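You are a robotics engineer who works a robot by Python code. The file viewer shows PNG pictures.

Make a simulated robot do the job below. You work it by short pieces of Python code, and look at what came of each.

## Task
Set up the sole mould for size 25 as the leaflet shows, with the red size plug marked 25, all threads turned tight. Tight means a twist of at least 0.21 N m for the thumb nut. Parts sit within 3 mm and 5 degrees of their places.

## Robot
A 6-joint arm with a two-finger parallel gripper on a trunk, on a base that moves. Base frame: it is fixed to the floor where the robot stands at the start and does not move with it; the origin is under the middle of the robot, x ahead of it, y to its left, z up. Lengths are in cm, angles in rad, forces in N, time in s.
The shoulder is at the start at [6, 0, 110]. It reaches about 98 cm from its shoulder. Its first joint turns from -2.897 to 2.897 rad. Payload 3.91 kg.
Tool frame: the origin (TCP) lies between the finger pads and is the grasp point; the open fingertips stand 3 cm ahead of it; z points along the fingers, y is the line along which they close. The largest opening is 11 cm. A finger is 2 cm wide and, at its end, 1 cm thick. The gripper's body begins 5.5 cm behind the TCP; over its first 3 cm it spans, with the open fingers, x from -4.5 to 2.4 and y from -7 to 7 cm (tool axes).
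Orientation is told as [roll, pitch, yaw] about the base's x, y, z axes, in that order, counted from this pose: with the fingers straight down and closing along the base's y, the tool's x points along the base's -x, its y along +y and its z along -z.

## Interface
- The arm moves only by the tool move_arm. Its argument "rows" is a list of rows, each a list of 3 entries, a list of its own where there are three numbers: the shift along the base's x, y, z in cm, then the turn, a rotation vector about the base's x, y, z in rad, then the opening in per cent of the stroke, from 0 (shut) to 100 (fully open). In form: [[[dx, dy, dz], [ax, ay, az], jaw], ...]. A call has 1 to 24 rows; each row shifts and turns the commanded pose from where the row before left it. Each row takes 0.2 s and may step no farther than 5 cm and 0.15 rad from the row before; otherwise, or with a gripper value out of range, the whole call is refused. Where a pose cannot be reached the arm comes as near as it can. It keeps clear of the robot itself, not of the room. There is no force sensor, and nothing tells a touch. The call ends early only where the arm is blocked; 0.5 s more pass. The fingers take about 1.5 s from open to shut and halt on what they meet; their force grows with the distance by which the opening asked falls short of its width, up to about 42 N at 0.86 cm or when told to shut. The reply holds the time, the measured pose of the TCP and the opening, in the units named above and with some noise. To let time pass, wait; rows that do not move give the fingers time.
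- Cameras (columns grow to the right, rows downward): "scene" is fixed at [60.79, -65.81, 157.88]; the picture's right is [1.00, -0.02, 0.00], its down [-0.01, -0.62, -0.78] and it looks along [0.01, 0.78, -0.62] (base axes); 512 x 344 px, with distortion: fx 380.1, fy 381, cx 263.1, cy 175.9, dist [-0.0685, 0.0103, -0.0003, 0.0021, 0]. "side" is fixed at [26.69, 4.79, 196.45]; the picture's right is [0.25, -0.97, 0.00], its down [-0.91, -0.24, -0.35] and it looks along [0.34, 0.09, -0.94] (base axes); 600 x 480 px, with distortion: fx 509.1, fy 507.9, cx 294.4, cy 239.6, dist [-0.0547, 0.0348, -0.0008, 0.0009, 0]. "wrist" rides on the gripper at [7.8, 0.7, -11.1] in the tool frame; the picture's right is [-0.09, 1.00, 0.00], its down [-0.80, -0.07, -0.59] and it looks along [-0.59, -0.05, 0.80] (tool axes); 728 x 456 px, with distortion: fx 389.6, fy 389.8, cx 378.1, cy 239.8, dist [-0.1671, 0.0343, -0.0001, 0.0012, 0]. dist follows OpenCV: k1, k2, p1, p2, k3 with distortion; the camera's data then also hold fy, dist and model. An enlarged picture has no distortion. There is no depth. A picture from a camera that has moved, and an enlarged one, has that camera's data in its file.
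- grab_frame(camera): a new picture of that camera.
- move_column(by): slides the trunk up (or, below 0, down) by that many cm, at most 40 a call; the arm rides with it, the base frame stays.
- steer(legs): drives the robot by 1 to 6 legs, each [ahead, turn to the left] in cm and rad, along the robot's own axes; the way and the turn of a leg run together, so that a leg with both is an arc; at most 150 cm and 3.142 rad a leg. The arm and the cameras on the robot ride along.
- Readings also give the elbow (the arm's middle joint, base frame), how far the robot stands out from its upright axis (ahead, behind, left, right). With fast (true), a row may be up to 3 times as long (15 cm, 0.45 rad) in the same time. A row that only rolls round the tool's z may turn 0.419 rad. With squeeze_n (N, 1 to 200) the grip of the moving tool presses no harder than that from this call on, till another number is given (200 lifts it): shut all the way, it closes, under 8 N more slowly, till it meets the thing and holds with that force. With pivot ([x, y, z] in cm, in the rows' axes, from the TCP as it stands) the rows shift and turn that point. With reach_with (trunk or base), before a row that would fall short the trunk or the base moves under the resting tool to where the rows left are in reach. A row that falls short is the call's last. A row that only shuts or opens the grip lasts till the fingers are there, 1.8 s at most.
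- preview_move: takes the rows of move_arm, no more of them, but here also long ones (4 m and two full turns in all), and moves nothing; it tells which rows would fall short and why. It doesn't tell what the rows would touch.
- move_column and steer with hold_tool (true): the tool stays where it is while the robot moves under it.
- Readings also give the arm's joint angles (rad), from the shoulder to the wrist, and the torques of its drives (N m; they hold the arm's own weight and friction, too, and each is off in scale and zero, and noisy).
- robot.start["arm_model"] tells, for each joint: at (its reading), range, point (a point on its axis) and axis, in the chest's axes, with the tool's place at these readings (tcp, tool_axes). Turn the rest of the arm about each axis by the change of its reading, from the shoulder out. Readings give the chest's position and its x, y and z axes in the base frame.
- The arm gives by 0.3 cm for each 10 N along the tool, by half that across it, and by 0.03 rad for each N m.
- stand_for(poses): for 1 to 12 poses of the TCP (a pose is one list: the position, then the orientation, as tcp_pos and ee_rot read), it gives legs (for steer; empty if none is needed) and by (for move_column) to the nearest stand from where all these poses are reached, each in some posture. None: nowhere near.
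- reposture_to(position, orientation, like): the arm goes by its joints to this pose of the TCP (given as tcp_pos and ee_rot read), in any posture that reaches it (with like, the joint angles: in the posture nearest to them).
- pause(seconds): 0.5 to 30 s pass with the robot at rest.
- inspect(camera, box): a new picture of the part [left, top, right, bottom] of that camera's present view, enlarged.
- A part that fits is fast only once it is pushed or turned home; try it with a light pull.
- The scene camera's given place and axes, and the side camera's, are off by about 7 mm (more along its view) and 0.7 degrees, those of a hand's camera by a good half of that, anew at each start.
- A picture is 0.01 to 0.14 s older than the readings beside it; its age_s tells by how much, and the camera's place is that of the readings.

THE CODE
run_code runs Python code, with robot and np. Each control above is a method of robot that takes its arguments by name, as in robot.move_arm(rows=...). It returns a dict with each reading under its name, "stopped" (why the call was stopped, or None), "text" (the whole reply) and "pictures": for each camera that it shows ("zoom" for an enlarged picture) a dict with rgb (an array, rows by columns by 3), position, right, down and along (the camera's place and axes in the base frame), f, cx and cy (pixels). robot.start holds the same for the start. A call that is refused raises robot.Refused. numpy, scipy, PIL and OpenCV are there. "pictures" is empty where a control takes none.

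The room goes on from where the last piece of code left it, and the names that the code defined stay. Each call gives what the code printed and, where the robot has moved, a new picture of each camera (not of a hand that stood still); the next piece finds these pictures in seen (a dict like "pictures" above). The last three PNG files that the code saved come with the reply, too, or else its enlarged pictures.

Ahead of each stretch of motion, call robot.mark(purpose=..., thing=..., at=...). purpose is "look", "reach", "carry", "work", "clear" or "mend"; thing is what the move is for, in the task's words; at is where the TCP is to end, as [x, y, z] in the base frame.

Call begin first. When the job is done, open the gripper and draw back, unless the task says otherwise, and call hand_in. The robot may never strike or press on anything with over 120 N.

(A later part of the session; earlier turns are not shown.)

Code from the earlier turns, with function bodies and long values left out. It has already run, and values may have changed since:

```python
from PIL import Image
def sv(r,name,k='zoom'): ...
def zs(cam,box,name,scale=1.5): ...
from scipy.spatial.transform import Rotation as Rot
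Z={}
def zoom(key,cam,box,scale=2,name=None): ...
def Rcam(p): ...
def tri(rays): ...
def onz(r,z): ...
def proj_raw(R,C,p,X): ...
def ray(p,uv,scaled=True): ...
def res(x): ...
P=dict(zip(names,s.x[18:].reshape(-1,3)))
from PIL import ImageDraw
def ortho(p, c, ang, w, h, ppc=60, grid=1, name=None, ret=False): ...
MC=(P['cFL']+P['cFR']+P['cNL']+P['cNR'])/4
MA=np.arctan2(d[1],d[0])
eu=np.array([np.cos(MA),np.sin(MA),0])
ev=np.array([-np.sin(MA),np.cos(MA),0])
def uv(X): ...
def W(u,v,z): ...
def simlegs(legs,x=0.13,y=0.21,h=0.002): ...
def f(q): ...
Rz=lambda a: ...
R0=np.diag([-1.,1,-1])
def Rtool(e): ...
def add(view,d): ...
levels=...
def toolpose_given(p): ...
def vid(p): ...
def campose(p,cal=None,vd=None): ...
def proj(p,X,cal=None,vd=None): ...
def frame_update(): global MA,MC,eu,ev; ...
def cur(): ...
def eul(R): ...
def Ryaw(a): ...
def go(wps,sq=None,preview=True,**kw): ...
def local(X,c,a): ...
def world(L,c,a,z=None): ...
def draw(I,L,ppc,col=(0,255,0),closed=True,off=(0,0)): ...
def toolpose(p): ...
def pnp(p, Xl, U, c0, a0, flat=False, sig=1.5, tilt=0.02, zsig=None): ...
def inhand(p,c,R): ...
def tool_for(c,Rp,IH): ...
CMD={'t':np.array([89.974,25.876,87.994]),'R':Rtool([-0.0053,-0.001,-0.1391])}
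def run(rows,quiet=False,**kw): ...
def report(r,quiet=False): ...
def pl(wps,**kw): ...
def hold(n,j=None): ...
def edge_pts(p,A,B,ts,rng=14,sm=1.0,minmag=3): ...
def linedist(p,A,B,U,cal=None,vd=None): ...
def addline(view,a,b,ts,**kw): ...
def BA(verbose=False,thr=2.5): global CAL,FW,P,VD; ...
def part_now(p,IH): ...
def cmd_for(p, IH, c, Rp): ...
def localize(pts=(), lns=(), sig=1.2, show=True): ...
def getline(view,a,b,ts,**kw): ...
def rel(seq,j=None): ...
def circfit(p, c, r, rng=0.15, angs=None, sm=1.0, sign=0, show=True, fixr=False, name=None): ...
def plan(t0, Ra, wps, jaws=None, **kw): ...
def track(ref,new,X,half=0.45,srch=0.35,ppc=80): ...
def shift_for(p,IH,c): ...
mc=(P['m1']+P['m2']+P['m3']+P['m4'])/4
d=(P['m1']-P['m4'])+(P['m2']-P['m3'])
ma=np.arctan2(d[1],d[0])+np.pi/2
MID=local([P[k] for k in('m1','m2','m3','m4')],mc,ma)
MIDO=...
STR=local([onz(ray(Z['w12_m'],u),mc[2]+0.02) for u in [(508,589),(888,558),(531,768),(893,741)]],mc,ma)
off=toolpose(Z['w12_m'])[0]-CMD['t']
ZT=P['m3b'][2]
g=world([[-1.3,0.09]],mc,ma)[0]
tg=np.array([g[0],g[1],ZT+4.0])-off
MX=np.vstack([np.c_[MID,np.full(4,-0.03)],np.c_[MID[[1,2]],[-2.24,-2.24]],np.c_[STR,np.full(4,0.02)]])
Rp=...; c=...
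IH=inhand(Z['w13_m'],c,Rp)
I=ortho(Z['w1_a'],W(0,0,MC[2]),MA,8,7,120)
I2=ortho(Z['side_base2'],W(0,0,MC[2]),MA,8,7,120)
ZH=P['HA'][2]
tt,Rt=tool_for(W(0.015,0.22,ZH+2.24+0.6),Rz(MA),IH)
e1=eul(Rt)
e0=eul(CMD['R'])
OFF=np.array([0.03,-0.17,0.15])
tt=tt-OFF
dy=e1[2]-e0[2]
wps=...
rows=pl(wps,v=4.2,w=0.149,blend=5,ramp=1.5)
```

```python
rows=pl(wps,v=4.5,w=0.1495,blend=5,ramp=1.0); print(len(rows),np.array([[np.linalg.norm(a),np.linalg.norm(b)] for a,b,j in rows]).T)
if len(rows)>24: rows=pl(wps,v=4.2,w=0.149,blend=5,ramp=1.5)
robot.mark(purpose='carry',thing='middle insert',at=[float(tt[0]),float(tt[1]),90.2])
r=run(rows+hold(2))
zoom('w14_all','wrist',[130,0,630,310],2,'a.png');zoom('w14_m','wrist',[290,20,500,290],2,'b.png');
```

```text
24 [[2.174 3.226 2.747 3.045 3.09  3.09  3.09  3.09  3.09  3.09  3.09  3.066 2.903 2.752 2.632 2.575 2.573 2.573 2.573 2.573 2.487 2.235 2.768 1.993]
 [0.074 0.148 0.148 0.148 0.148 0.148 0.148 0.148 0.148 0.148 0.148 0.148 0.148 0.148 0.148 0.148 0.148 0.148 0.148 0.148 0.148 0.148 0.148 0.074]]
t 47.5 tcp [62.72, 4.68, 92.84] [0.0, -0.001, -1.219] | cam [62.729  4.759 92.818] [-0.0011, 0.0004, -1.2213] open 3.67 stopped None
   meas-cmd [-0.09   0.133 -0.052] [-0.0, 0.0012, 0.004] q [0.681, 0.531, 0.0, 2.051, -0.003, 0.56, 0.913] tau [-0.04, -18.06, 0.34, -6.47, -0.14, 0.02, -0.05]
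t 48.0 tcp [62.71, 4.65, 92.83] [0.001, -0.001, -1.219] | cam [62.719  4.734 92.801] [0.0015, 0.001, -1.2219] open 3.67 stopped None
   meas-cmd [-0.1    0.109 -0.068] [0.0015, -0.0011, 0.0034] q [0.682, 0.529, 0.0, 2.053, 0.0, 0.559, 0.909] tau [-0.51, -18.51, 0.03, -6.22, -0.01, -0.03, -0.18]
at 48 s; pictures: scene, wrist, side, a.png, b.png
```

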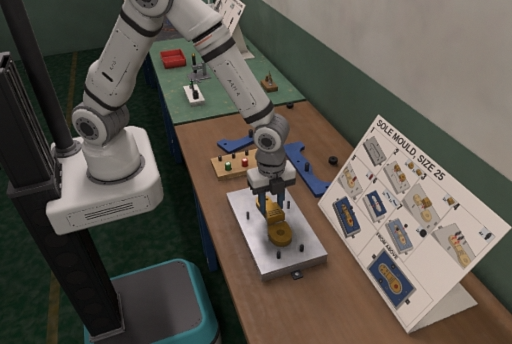

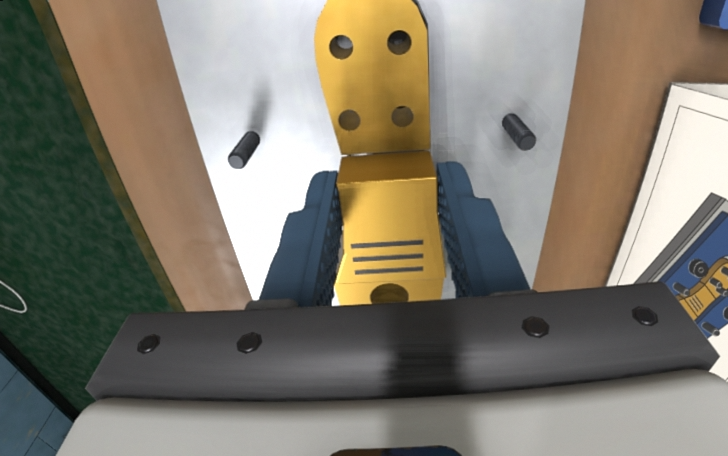

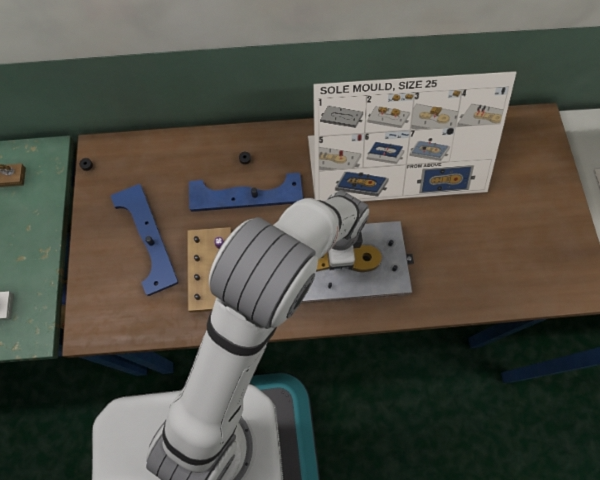

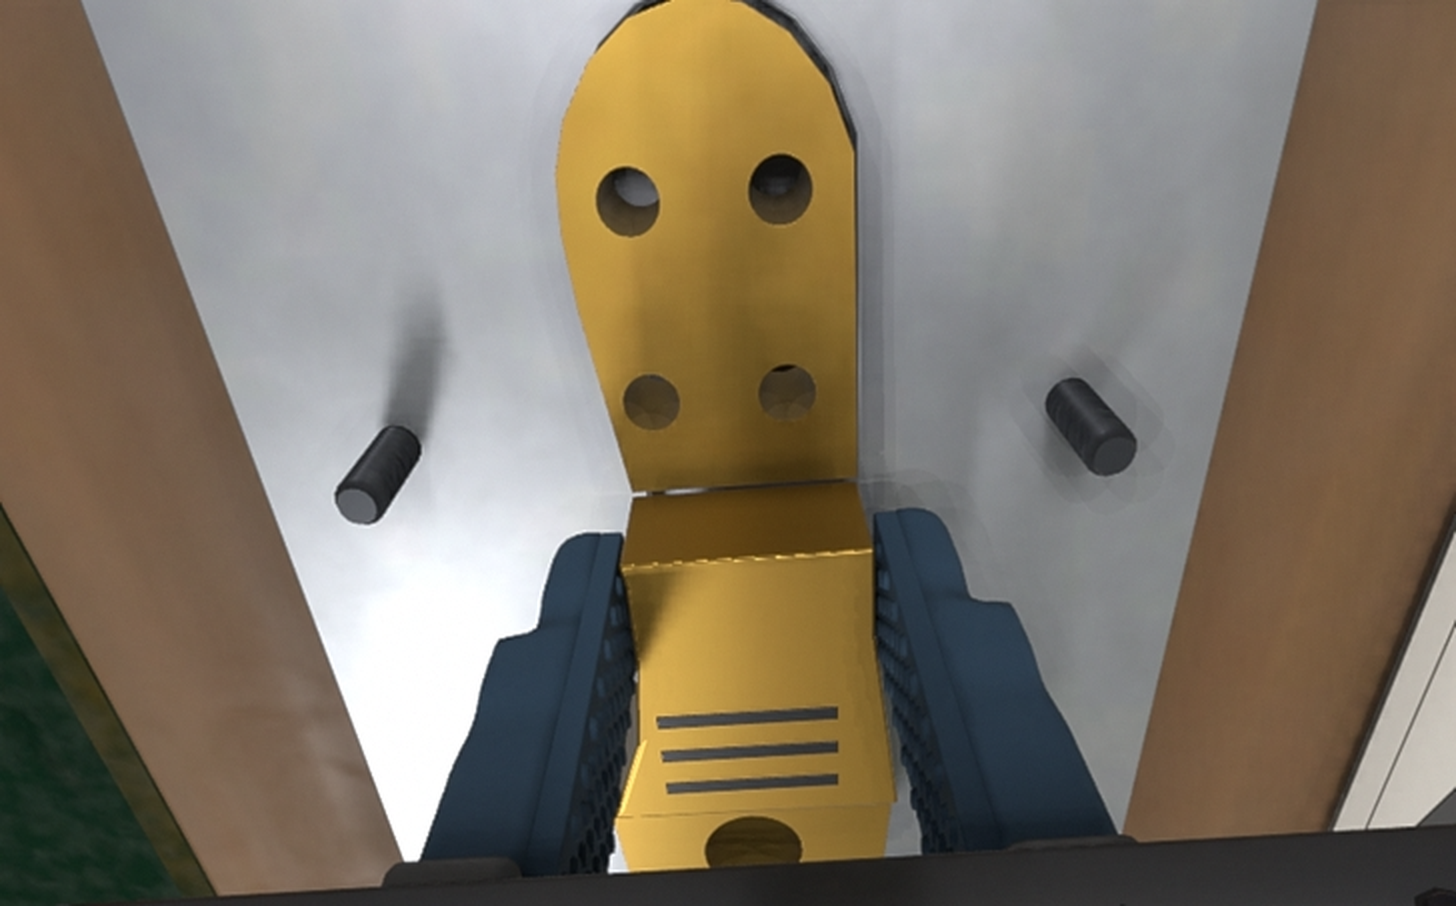

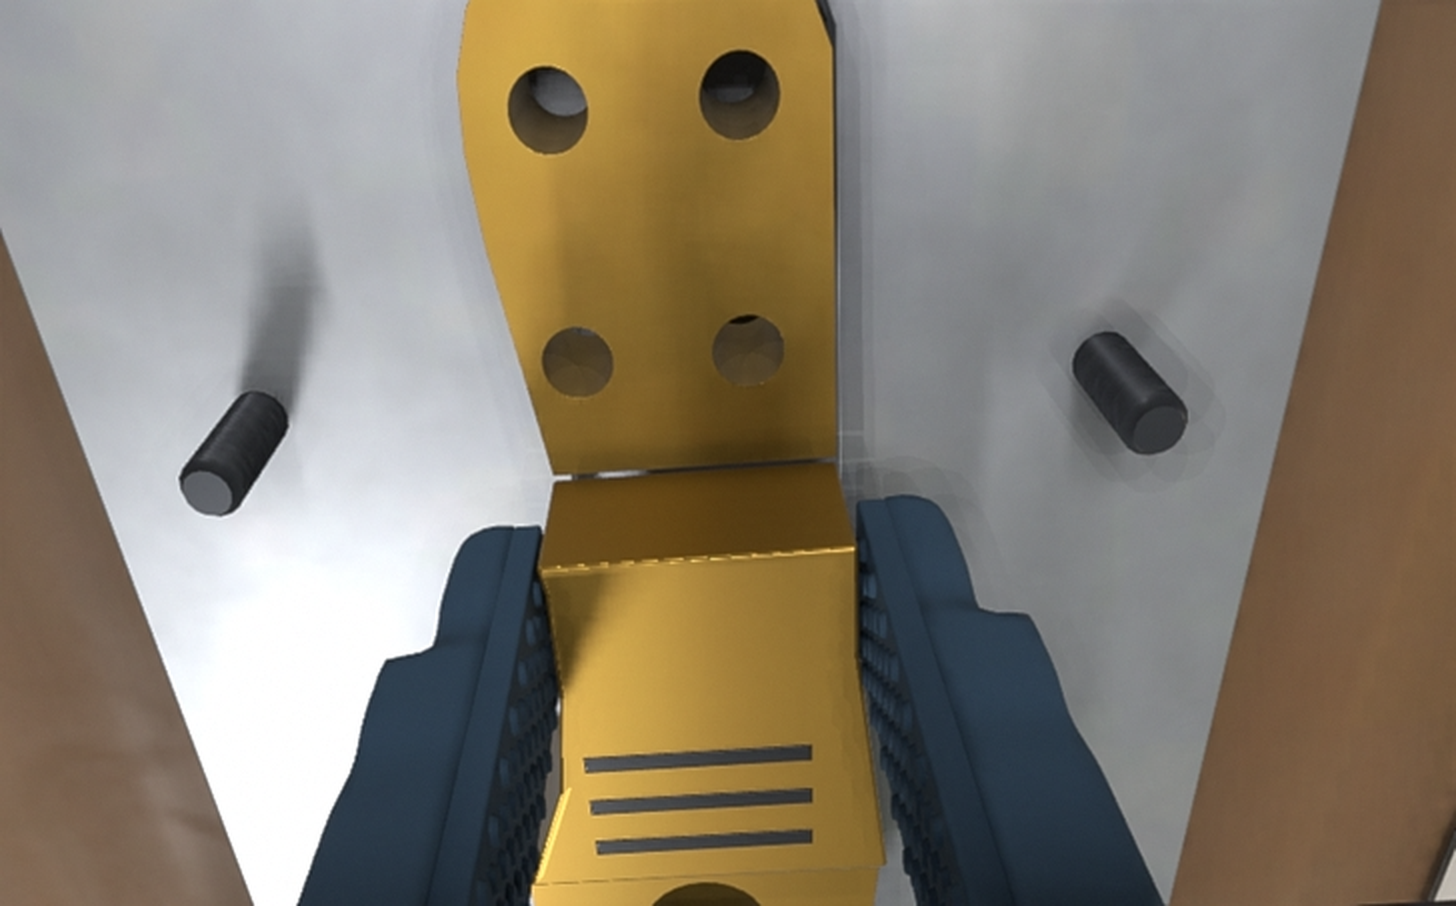

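```python
def holeobs(view,keys,r=0.44,rng=0.22,**kw):
    out={}
    for k in keys:
        c_,r_=circfit(Z[view],P[k],r,rng=rng,**kw); out[k]=tuple(proj(Z[view],c_)[0])
    return out
ho=holeobs('w14_m',['HA','HB','HC','HD']); print(ho)
add('w14_m',ho); add('w14_m',{'sN':(207,492),'sF':(1158,429),'HcB':(554,473),'HcA':(836,459)})
addline('w14_all','cFL','cFR',np.linspace(0.15,0.7,25)); addline('w14_all','cNL','cNR',np.linspace(0.15,0.7,25))
BA()
for k in levels[-1]: print(k,uv(P[k]))
c,Rp=part_now(Z['w14_m'],IH); print(uv(c),Rot.from_matrix(Rp@Rz(-MA)).as_rotvec(),'gap',c[2]-2.24-P['HA'][2]); print(proj(Z['w14_m'],c+MX@Rp.T).round(0).tolist())
c2,Rp2=pnp(Z['w14_m'],MX[[0,1,2,3,4,5,6,7,8,9]],[(535,883),(539,568),(856,546),(885,863),(554,482),(836,463),(584,758),(811,745),(598,855),(813,843)],c,MA,tilt=0.01); print(uv(c2),eul(Rp2@R0)[2]-MA)
```

```text
circle [62.575  7.292 88.483] uv [-4.125  1.002] r 0.437 inl 70 / 72
circle [60.595  6.602 88.482] uv [-4.124 -1.095] r 0.434 inl 69 / 72
circle [61.655  9.931 88.484] uv [-6.919  1.   ] r 0.434 inl 72 / 72
circle [59.674  9.239 88.484] uv [-6.917 -1.098] r 0.436 inl 72 / 72
{'HA': (np.float64(747.691896692838), np.float64(350.47961969394)), 'HB': (np.float64(577.1737277077211), np.float64(362.5317151736209)), 'HC': (np.float64(739.0609512538986), np.float64(95.39514756826077)), 'HD': (np.float64(547.3589553100262), np.float64(110.75879198917119))}
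w14_all cFL cFR 21 / 21 [-3.  -2.9 -2.5 -2.5]
w14_all cNL cNR 23 / 23 [-2.1 -1.5 -1.4 -0.5]
cost 86.5 n 496 p 217 fw 0.971
wrist cal [-0.4258 -0.1064  0.6131  0.0005 -0.0007  0.0024] sd [0.0215 0.0259 0.0365 0.0012 0.001  0.001 ] sd pt0 [0.0313 0.0316 0.0508]
  view [ 36.15   3.32 124.51] [-0.0291  0.1007  0.0089  0.0002  0.0005 -0.0005]
  view [ 45.43  33.04 124.46] [-0.0269  0.0018  0.0275 -0.0015  0.0005  0.001 ]
  view [ 60.68  12.28 103.96] [-0.0148 -0.0887 -0.009  -0.0001 -0.0005  0.0001]
  view [ 63.23   1.02 103.28] [ 0.0072 -0.0275  0.0081  0.0007 -0.0009  0.0006]
  view [ 66.37  -9.94 102.55] [0.0889 0.048  0.0365 0.0005 0.     0.0003]
  view [ 77.36  38.4  103.78] [ 0.0004  0.0646  0.0858  0.0027  0.0005 -0.0013]
  view [ 81.03  53.58 103.61] [ 0.0289 -0.009  -0.0562 -0.0004 -0.0002 -0.0005]
  view [ 82.43  26.87 103.83] [-0.0425 -0.0354 -0.0077 -0.0006  0.0004  0.0004]
m1 [76.695 64.826 86.268] {'scene_p2': [-0.3, -2.7]}
m4b [72.789 62.044 84.007] {'w7_r': [0.8, 2.6]}
plate 29.949 16.921 [62.988  3.093 86.853] -1.235817192620923 {'sF': [-3.005, 5.789, 89.334], 'sN': [-3.014, -5.791, 89.351], 'dF': [11.773, 2.998, 88.854], 'dN': [11.773, -2.97, 88.855]}
HA [-4.008  0.952 88.47 ]
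HB [-4.004 -1.144 88.468]
HC [-6.799  0.953 88.471]
HD [-6.796 -1.149 88.469]
HcA [-2.527  2.033 88.47 ]
HcB [-2.58  -1.625 88.46 ]
Tc1 [ 2.622  2.661 88.465]
Tc2 [ 2.548 -2.263 88.469]
Th [ 5.823 -0.086 88.465]
[-0.195  0.148 91.089] [ 0.006 -0.     0.003] gap 0.37901340861074573
[[533.0, 884.0], [539.0, 567.0], [858.0, 546.0], [887.0, 865.0], [554.0, 483.0], [837.0, 463.0], [584.0, 760.0], [812.0, 746.0], [598.0, 856.0], [813.0, 844.0]]
pnp c [63.069  3.297 91.028] tilt [0.0075, -0.0004] yaw -1.2311 maxres px 1.5
[-0.167  0.144 91.028] 0.004747453677326208
at 48 s; pictures: none, as the robot has not moved
```

```python
t=CMD['t'].copy();R=CMD['R'].copy(); d=0.195*eu+0.055*ev
seq=[(t+0.7*d+[0,0,-0.03],R),(t+d+[0,0,-0.1],R),(t+d+[0,0,-0.25],R),(t+d+[0,0,-0.55],R),(t+d+[0,0,-1.0],R),(t+d+[0,0,-1.5],R),(t+d+[0,0,-1.9],R),(t+d+[0,0,-2.25],R),(t+d+[0,0,-2.5],R),(t+d+[0,0,-2.66],R)]
r=run(rel(seq)+hold(2))
zoom('w15_all','wrist',[130,0,630,310],2,'a.png')
L=getline('w15_all','cFL','cFR',np.linspace(0.15,0.7,25))+getline('w15_all','cNL','cNR',np.linspace(0.15,0.7,25))
ho=holeobs('w15_all',['HA','HB','HC','HD'])
localize([('w15_all',k,u) for k,u in ho.items()],L)
c,Rp=part_now(Z['w15_all'],IH); print(uv(c),Rot.from_matrix(Rp@Rz(-MA)).as_rotvec(),'top vs heel',c[2]-P['HA'][2]); print(toolpose(Z['w15_all'])[0]-CMD['t'])
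```

```text
t 50.5 tcp [62.89, 4.61, 90.3] [0.001, -0.001, -1.219] | cam [63.067  4.553 90.322] [0.0025, -0.0005, -1.2217] open 3.67 stopped None
   meas-cmd [0.132 0.094 0.112] [0.0004, -0.0025, 0.0036] q [0.684, 0.585, 0.0, 2.046, -0.002, 0.51, 0.909] tau [-0.51, -18.27, 0.23, -6.54, -0.08, -0.21, -0.1]
w15_all cFL cFR 20 / 20 [-8.  -7.4 -6.5 -5.5]
w15_all cNL cNR 19 / 19 [-10.   -8.4  -7.   -5.9]
circle [62.674  7.229 88.47 ] uv [-4.01   1.063] r 0.434 inl 66 / 72
circle [60.703  6.538 88.468] uv [-4.005 -1.026] r 0.434 inl 65 / 72
circle [61.759  9.859 88.471] uv [-6.794  1.064] r 0.432 inl 71 / 72
circle [59.785  9.17  88.469] uv [-6.793 -1.027] r 0.433 inl 69 / 72
view delta [-0.095 -0.029  0.027] [0.0, 0.0012, -0.0003] res [ 0.2  0.  -0.1 -0.   0.1 -0.1 -0.3  0.1  0.4 -0.3 -0.4 -0.1 -0.3 -0.2  0.   0.3]
[ 0.001  0.339 88.643] [0.005 0.    0.003] top vs heel 0.17284993025747042
[0.021 0.064 0.137]
at 51 s; pictures: scene, wrist, side, a.png
```

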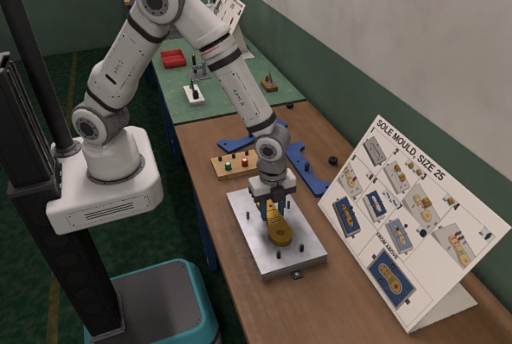

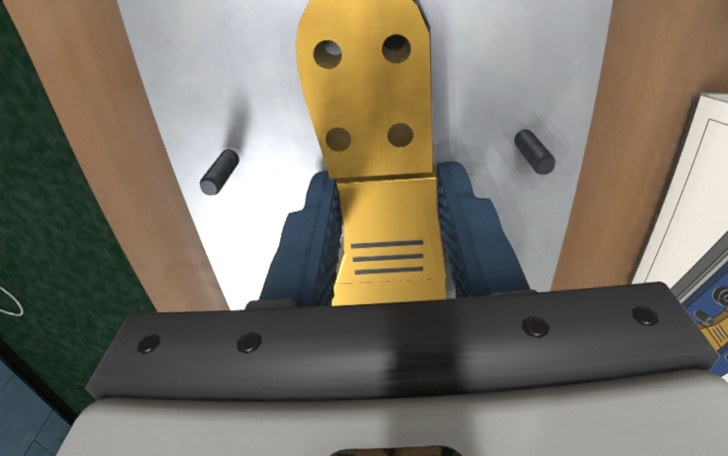

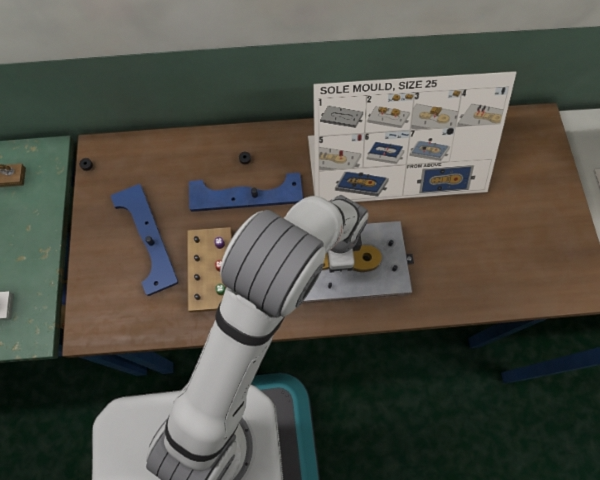

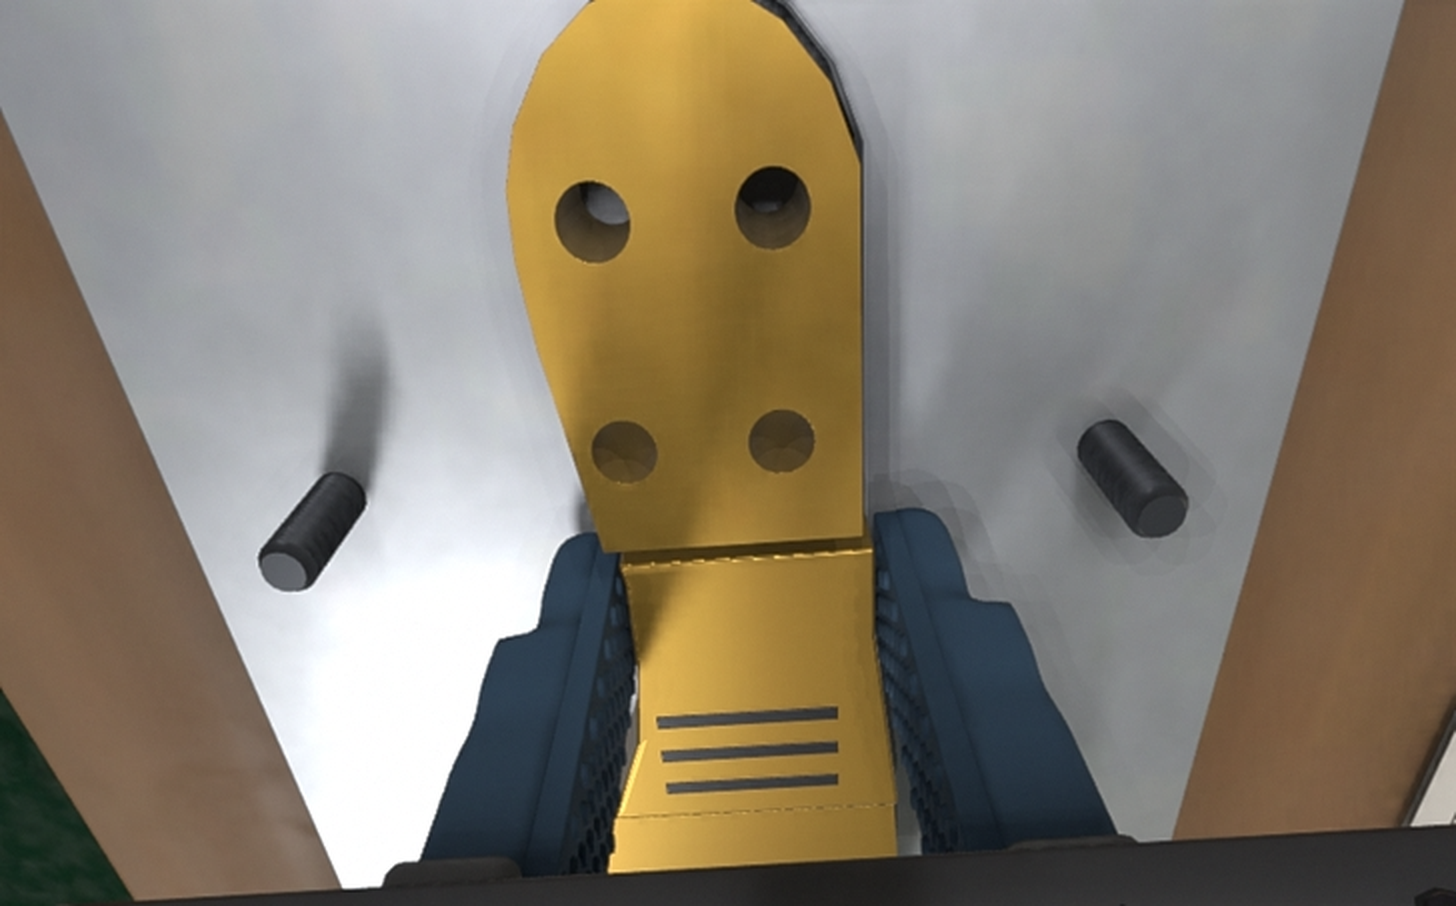

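```python
t=CMD['t'].copy();R=CMD['R'].copy(); d=-0.11*ev+0.01*eu
r=run(rel([(t+0.8*d+[0,0,-0.1],R),(t+d+[0,0,-0.22],R)])+hold(2))
zoom('w16_all','wrist',[130,0,630,310],2,'a.png')
L=getline('w16_all','cFL','cFR',np.linspace(0.15,0.7,25))+getline('w16_all','cNL','cNR',np.linspace(0.15,0.7,25))
ho=holeobs('w16_all',['HA','HB','HC','HD'],show=False)
localize([('w16_all',k,u) for k,u in ho.items()],L)
c,Rp=part_now(Z['w16_all'],IH); print(uv(c),Rot.from_matrix(Rp@Rz(-MA)).as_rotvec(),'top vs heel',c[2]-P['HA'][2]); print(toolpose(Z['w16_all'])[0]-CMD['t'])
zoom('sc16','scene',[212,150,262,182],2.5,'b.png'); zoom('lf4','side',[462,85,498,114],2,'c.png')
```

```text
t 51.4 tcp [62.99, 4.34, 90.23] [0.001, -0.001, -1.219] | cam [62.865  4.433 90.291] [0.0012, -0.0003, -1.22] open 3.67 stopped None
   meas-cmd [0.03  0.02  0.302] [0.0001, -0.0012, 0.0053] q [0.686, 0.585, 0.0, 2.047, 0.0, 0.506, 0.908] tau [-0.66, -16.06, 0.28, -4.24, -0.1, 0.25, -0.09]
w16_all cFL cFR 20 / 20 [7.5 5.  3.6 2.9]
w16_all cNL cNR 19 / 19 [4.6 3.5 2.9 2.5]
view delta [0.056 0.025 0.017] [0.0007, -0.0005, -0.0008] res [-0.   0.2 -0.1  0.1  0.3  0.  -0.1 -0.2  0.8 -0.2 -0.5 -0.4  0.2 -0.  -0.   0.1]
[ 0.045  0.288 88.6  ] [ 0.006 -0.     0.004] top vs heel 0.13040224635682307
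[0.085 0.05  0.315]
at 51 s; pictures: scene, wrist, side, a.png, b.png, c.png
```

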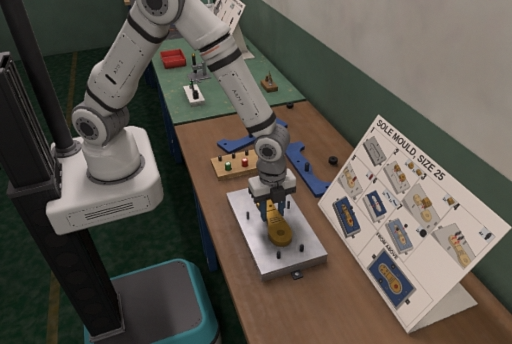

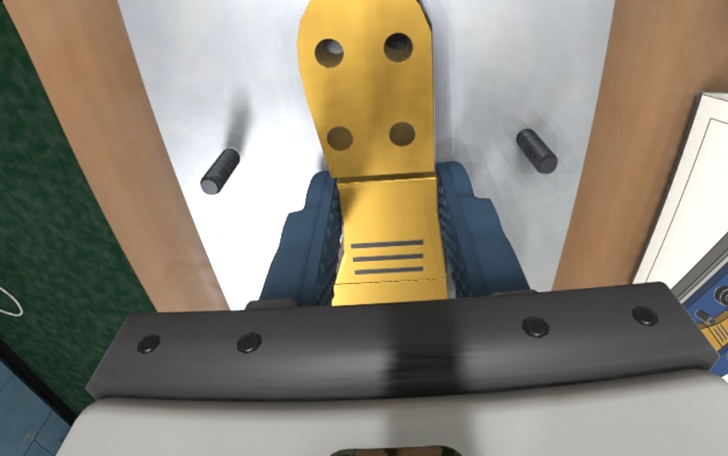

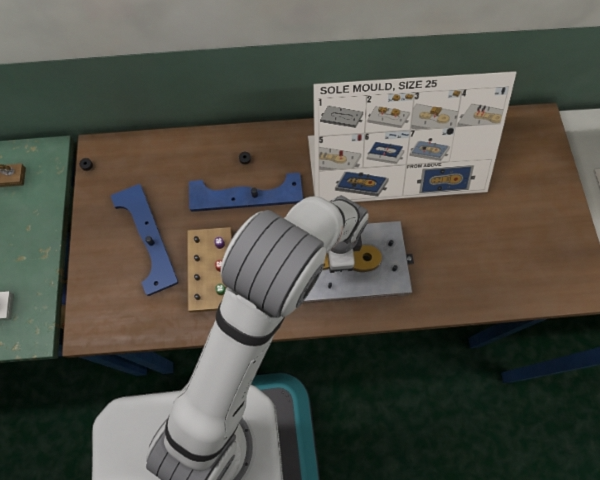

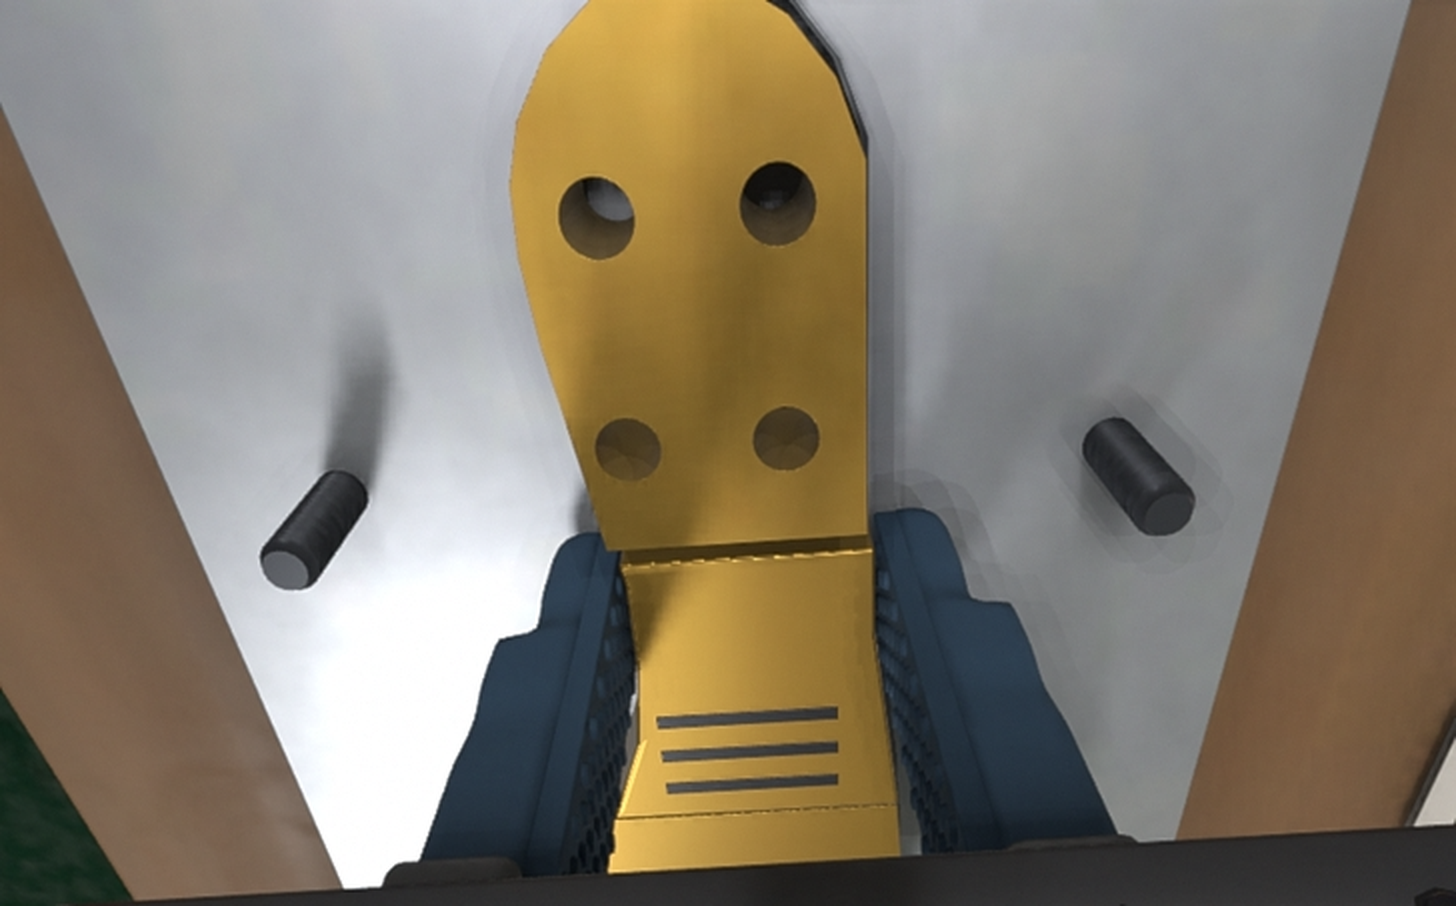

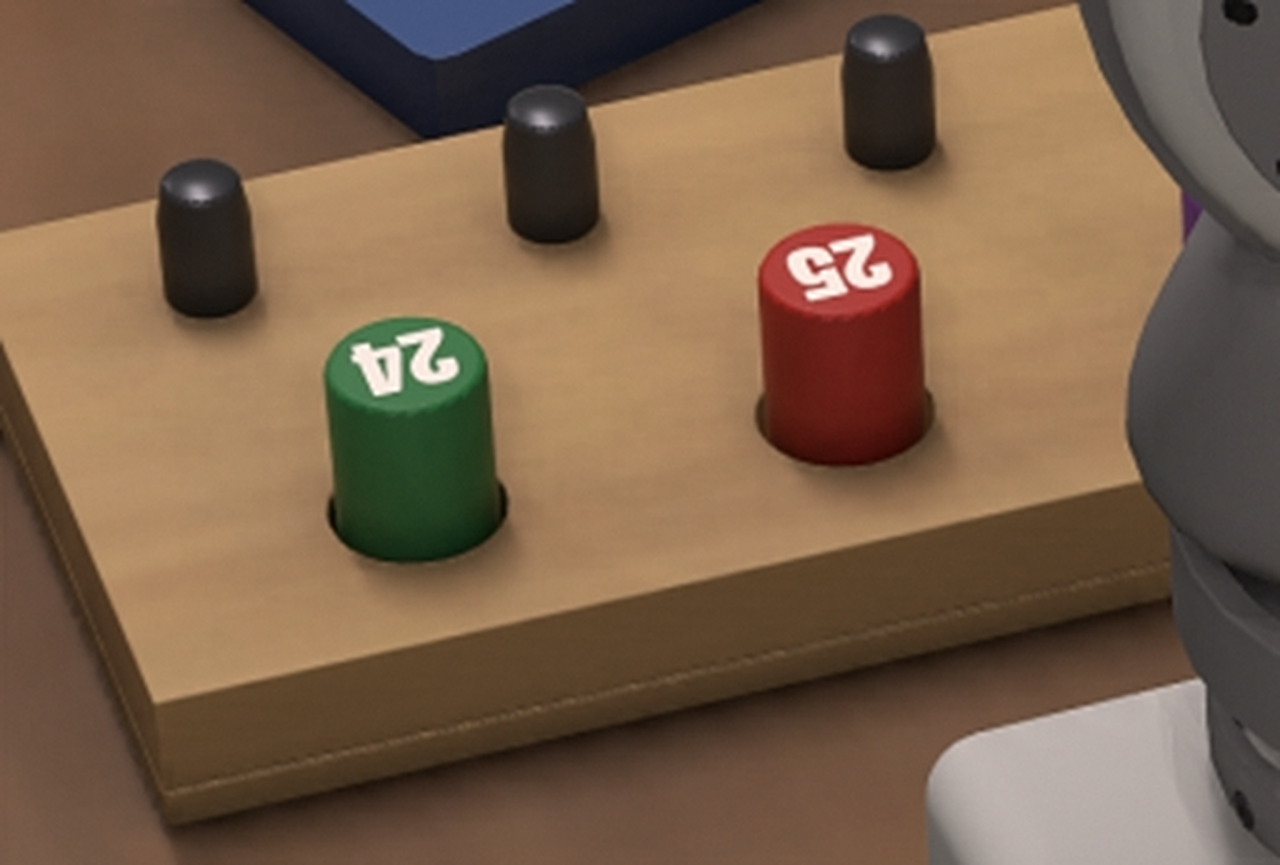

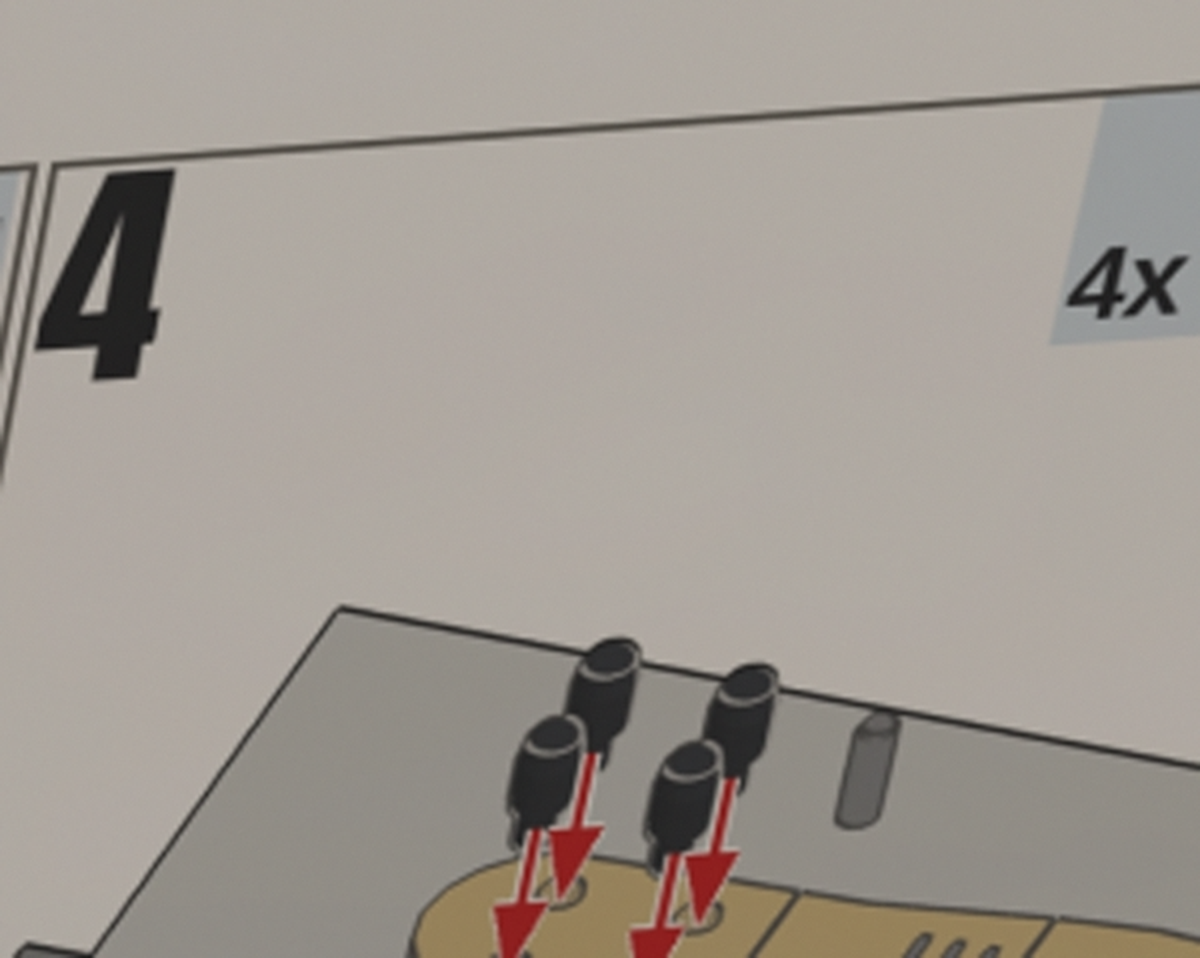

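```python
pinpx={'n1':{'side_c':(776,840),'scene_p1':(269,510),'wrist_p1':(915,284)},
'n2':{'side_c':(775,683),'scene_p1':(435,474),'wrist_p1':(903,458),'w1_b':(567,236)},
'n3':{'side_c':(773,530),'scene_p1':(599,440),'wrist_p1':(894,609),'w1_b':(580,470)},
'n4':{'side_c':(771,381),'scene_p1':(759,405),'wrist_p1':(884,743),'w1_b':(593,672)}}
PIN={}
for k,o in pinpx.items():
    X,e=tri([ray(Z[c],u) for c,u in o.items()]); PIN[k]=X; print(k,X,uv(X),np.round(e,2))
ZK=P['rkFL'][2]; print('rack top',ZK,'plug',P['p25'],uv(P['p25']))
def overlay_cyl(p,c,prof,name=None,I=None,col=(0,255,0)):
    s=p['scale']
    if I is None: I=Image.fromarray(p['rgb']).resize((int(p['rgb'].shape[1]*s),int(p['rgb'].shape[0]*s)),Image.LANCZOS)
    d=ImageDraw.Draw(I); a=np.linspace(0,2*np.pi,48)
    for r_,z in prof:
        u=proj(p,np.stack([c[0]+r_*np.cos(a),c[1]+r_*np.sin(a),np.full(48,z)],1)); d.line([tuple(x) for x in u],fill=col,width=1)
    if name: I.save(name)
    return I
I=None
for k in PIN: I=overlay_cyl(Z['sc16'],PIN[k],[(0.56,ZK),(0.56,ZK+1.1),(0.46,ZK+1.6)],I=I)
overlay_cyl(Z['sc16'],P['p25'],[(0.95,ZK),(0.95,P['p25'][2])],'a.png',I=I)
zoom('lf4','side',[492,82,516,102],2,'b.png');
```

```text
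n1 [47.044 31.539 87.597] [-32.106  -5.706  87.597] [0.03 0.01 0.03]
n2 [51.291 33.009 87.59 ] [-32.099  -1.212  87.59 ] [0.05 0.01 0.03 0.03]
n3 [55.53  34.469 87.576] [-32.084   3.271  87.576] [0.06 0.02 0.06 0.02]
n4 [59.775 35.942 87.566] [-32.08    7.764  87.566] [0.08 0.02 0.05 0.04]
rack top 85.8890454710004 plug [55.089 28.828 88.045] [-26.901   1.001  88.045]
at 51 s; pictures: a.png, b.png
```

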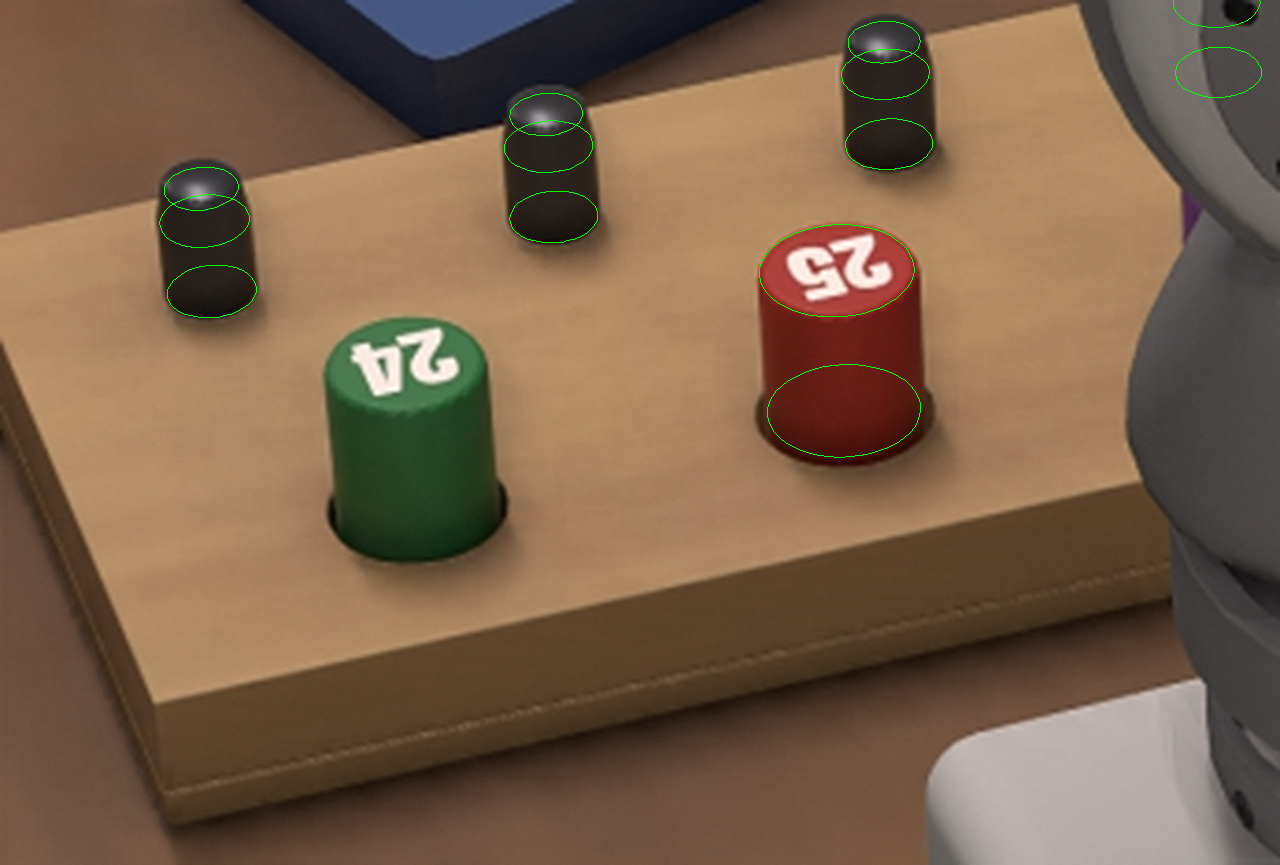

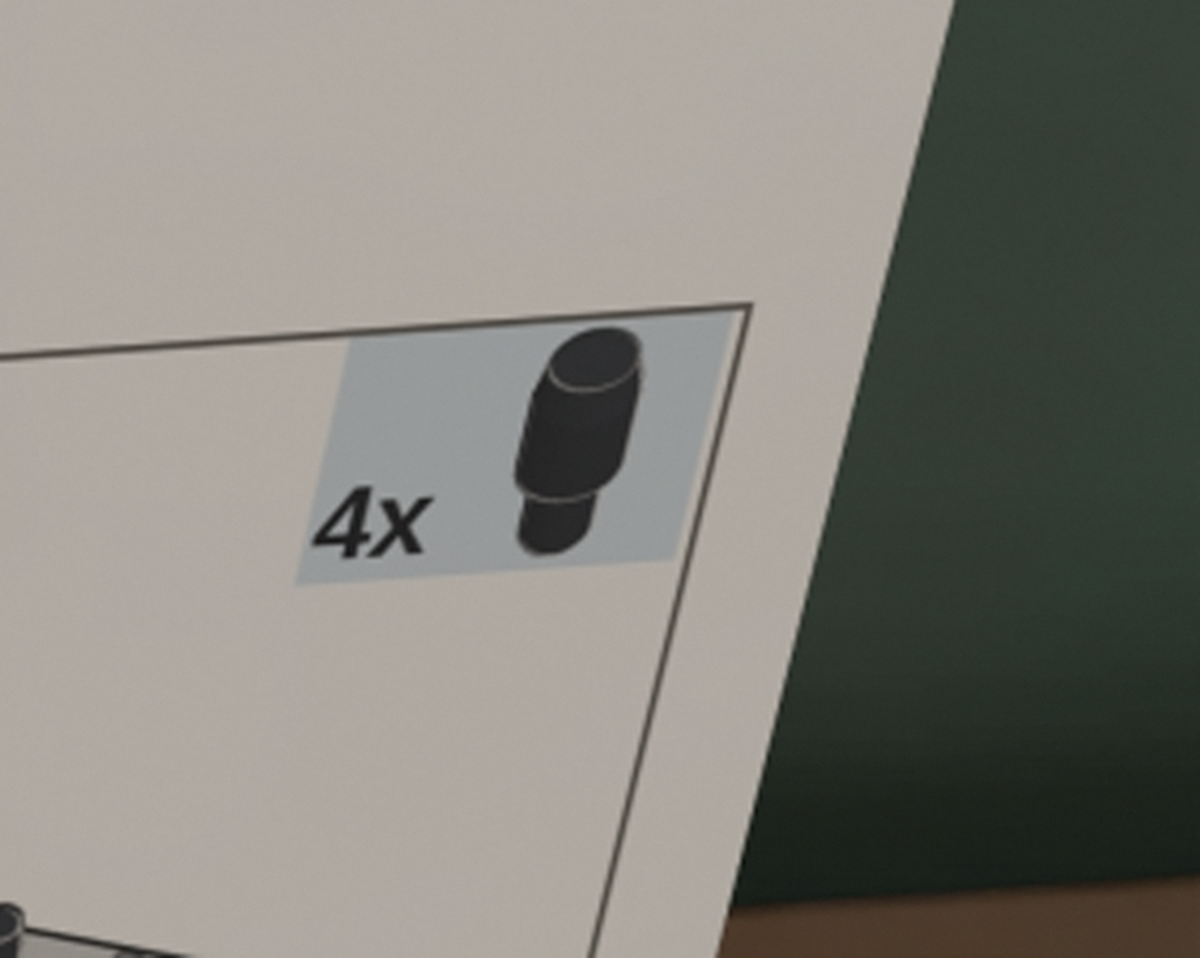

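```python
robot.mark(purpose='clear',thing='middle insert',at=(CMD['t']+[0,0,4]).tolist())
run([[[0,0,0],[0,0,0],43]],quiet=True)
YP=MA+np.pi/2
e0=eul(CMD['R']); g=PIN['n4'].copy(); OFF=np.array([0.0,0,0.08]); g[2]=ZK+3.65; g-=OFF
rows=pl([(CMD['t']+[0,0,5.5],[0,0,e0[2]+0.03]),(g+[0,0,6],[0,0,YP]),(g,[0,0,YP])],blend=5,v=4.2,jaws=[(0.3,26)],ramp=2.5)
print(len(rows),robot.preview_move(rows=rows)['text'])
robot.mark(purpose='reach',thing='first pin',at=[float(g[0]),float(g[1]),89.2])
r=run(rows+hold(2,26))
zoom('w17_all','wrist',[130,0,630,310],2,'a.png');zoom('w17_p','wrist',[320,140,460,250],2,'b.png');zoom('side17','side',[285,225,405,300],2,'c.png');
```

```text
15 every row is in reach
t 56.1 tcp [59.91, 35.99, 89.65] [-0.002, -0.004, 0.34] | cam [59.852 35.933 89.62 ] [-0.0033, -0.0023, 0.3372] open 2.9 stopped None
   meas-cmd [ 0.078 -0.009  0.162] [-0.0023, -0.0033, 0.0021] q [-0.023, 0.571, 0.0, 2.108, -0.007, 0.459, 0.063] tau [-0.44, -16.17, 0.24, -4.79, -0.07, -0.09, -0.12]
at 56 s; pictures: scene, wrist, side, a.png, b.png, c.png
```

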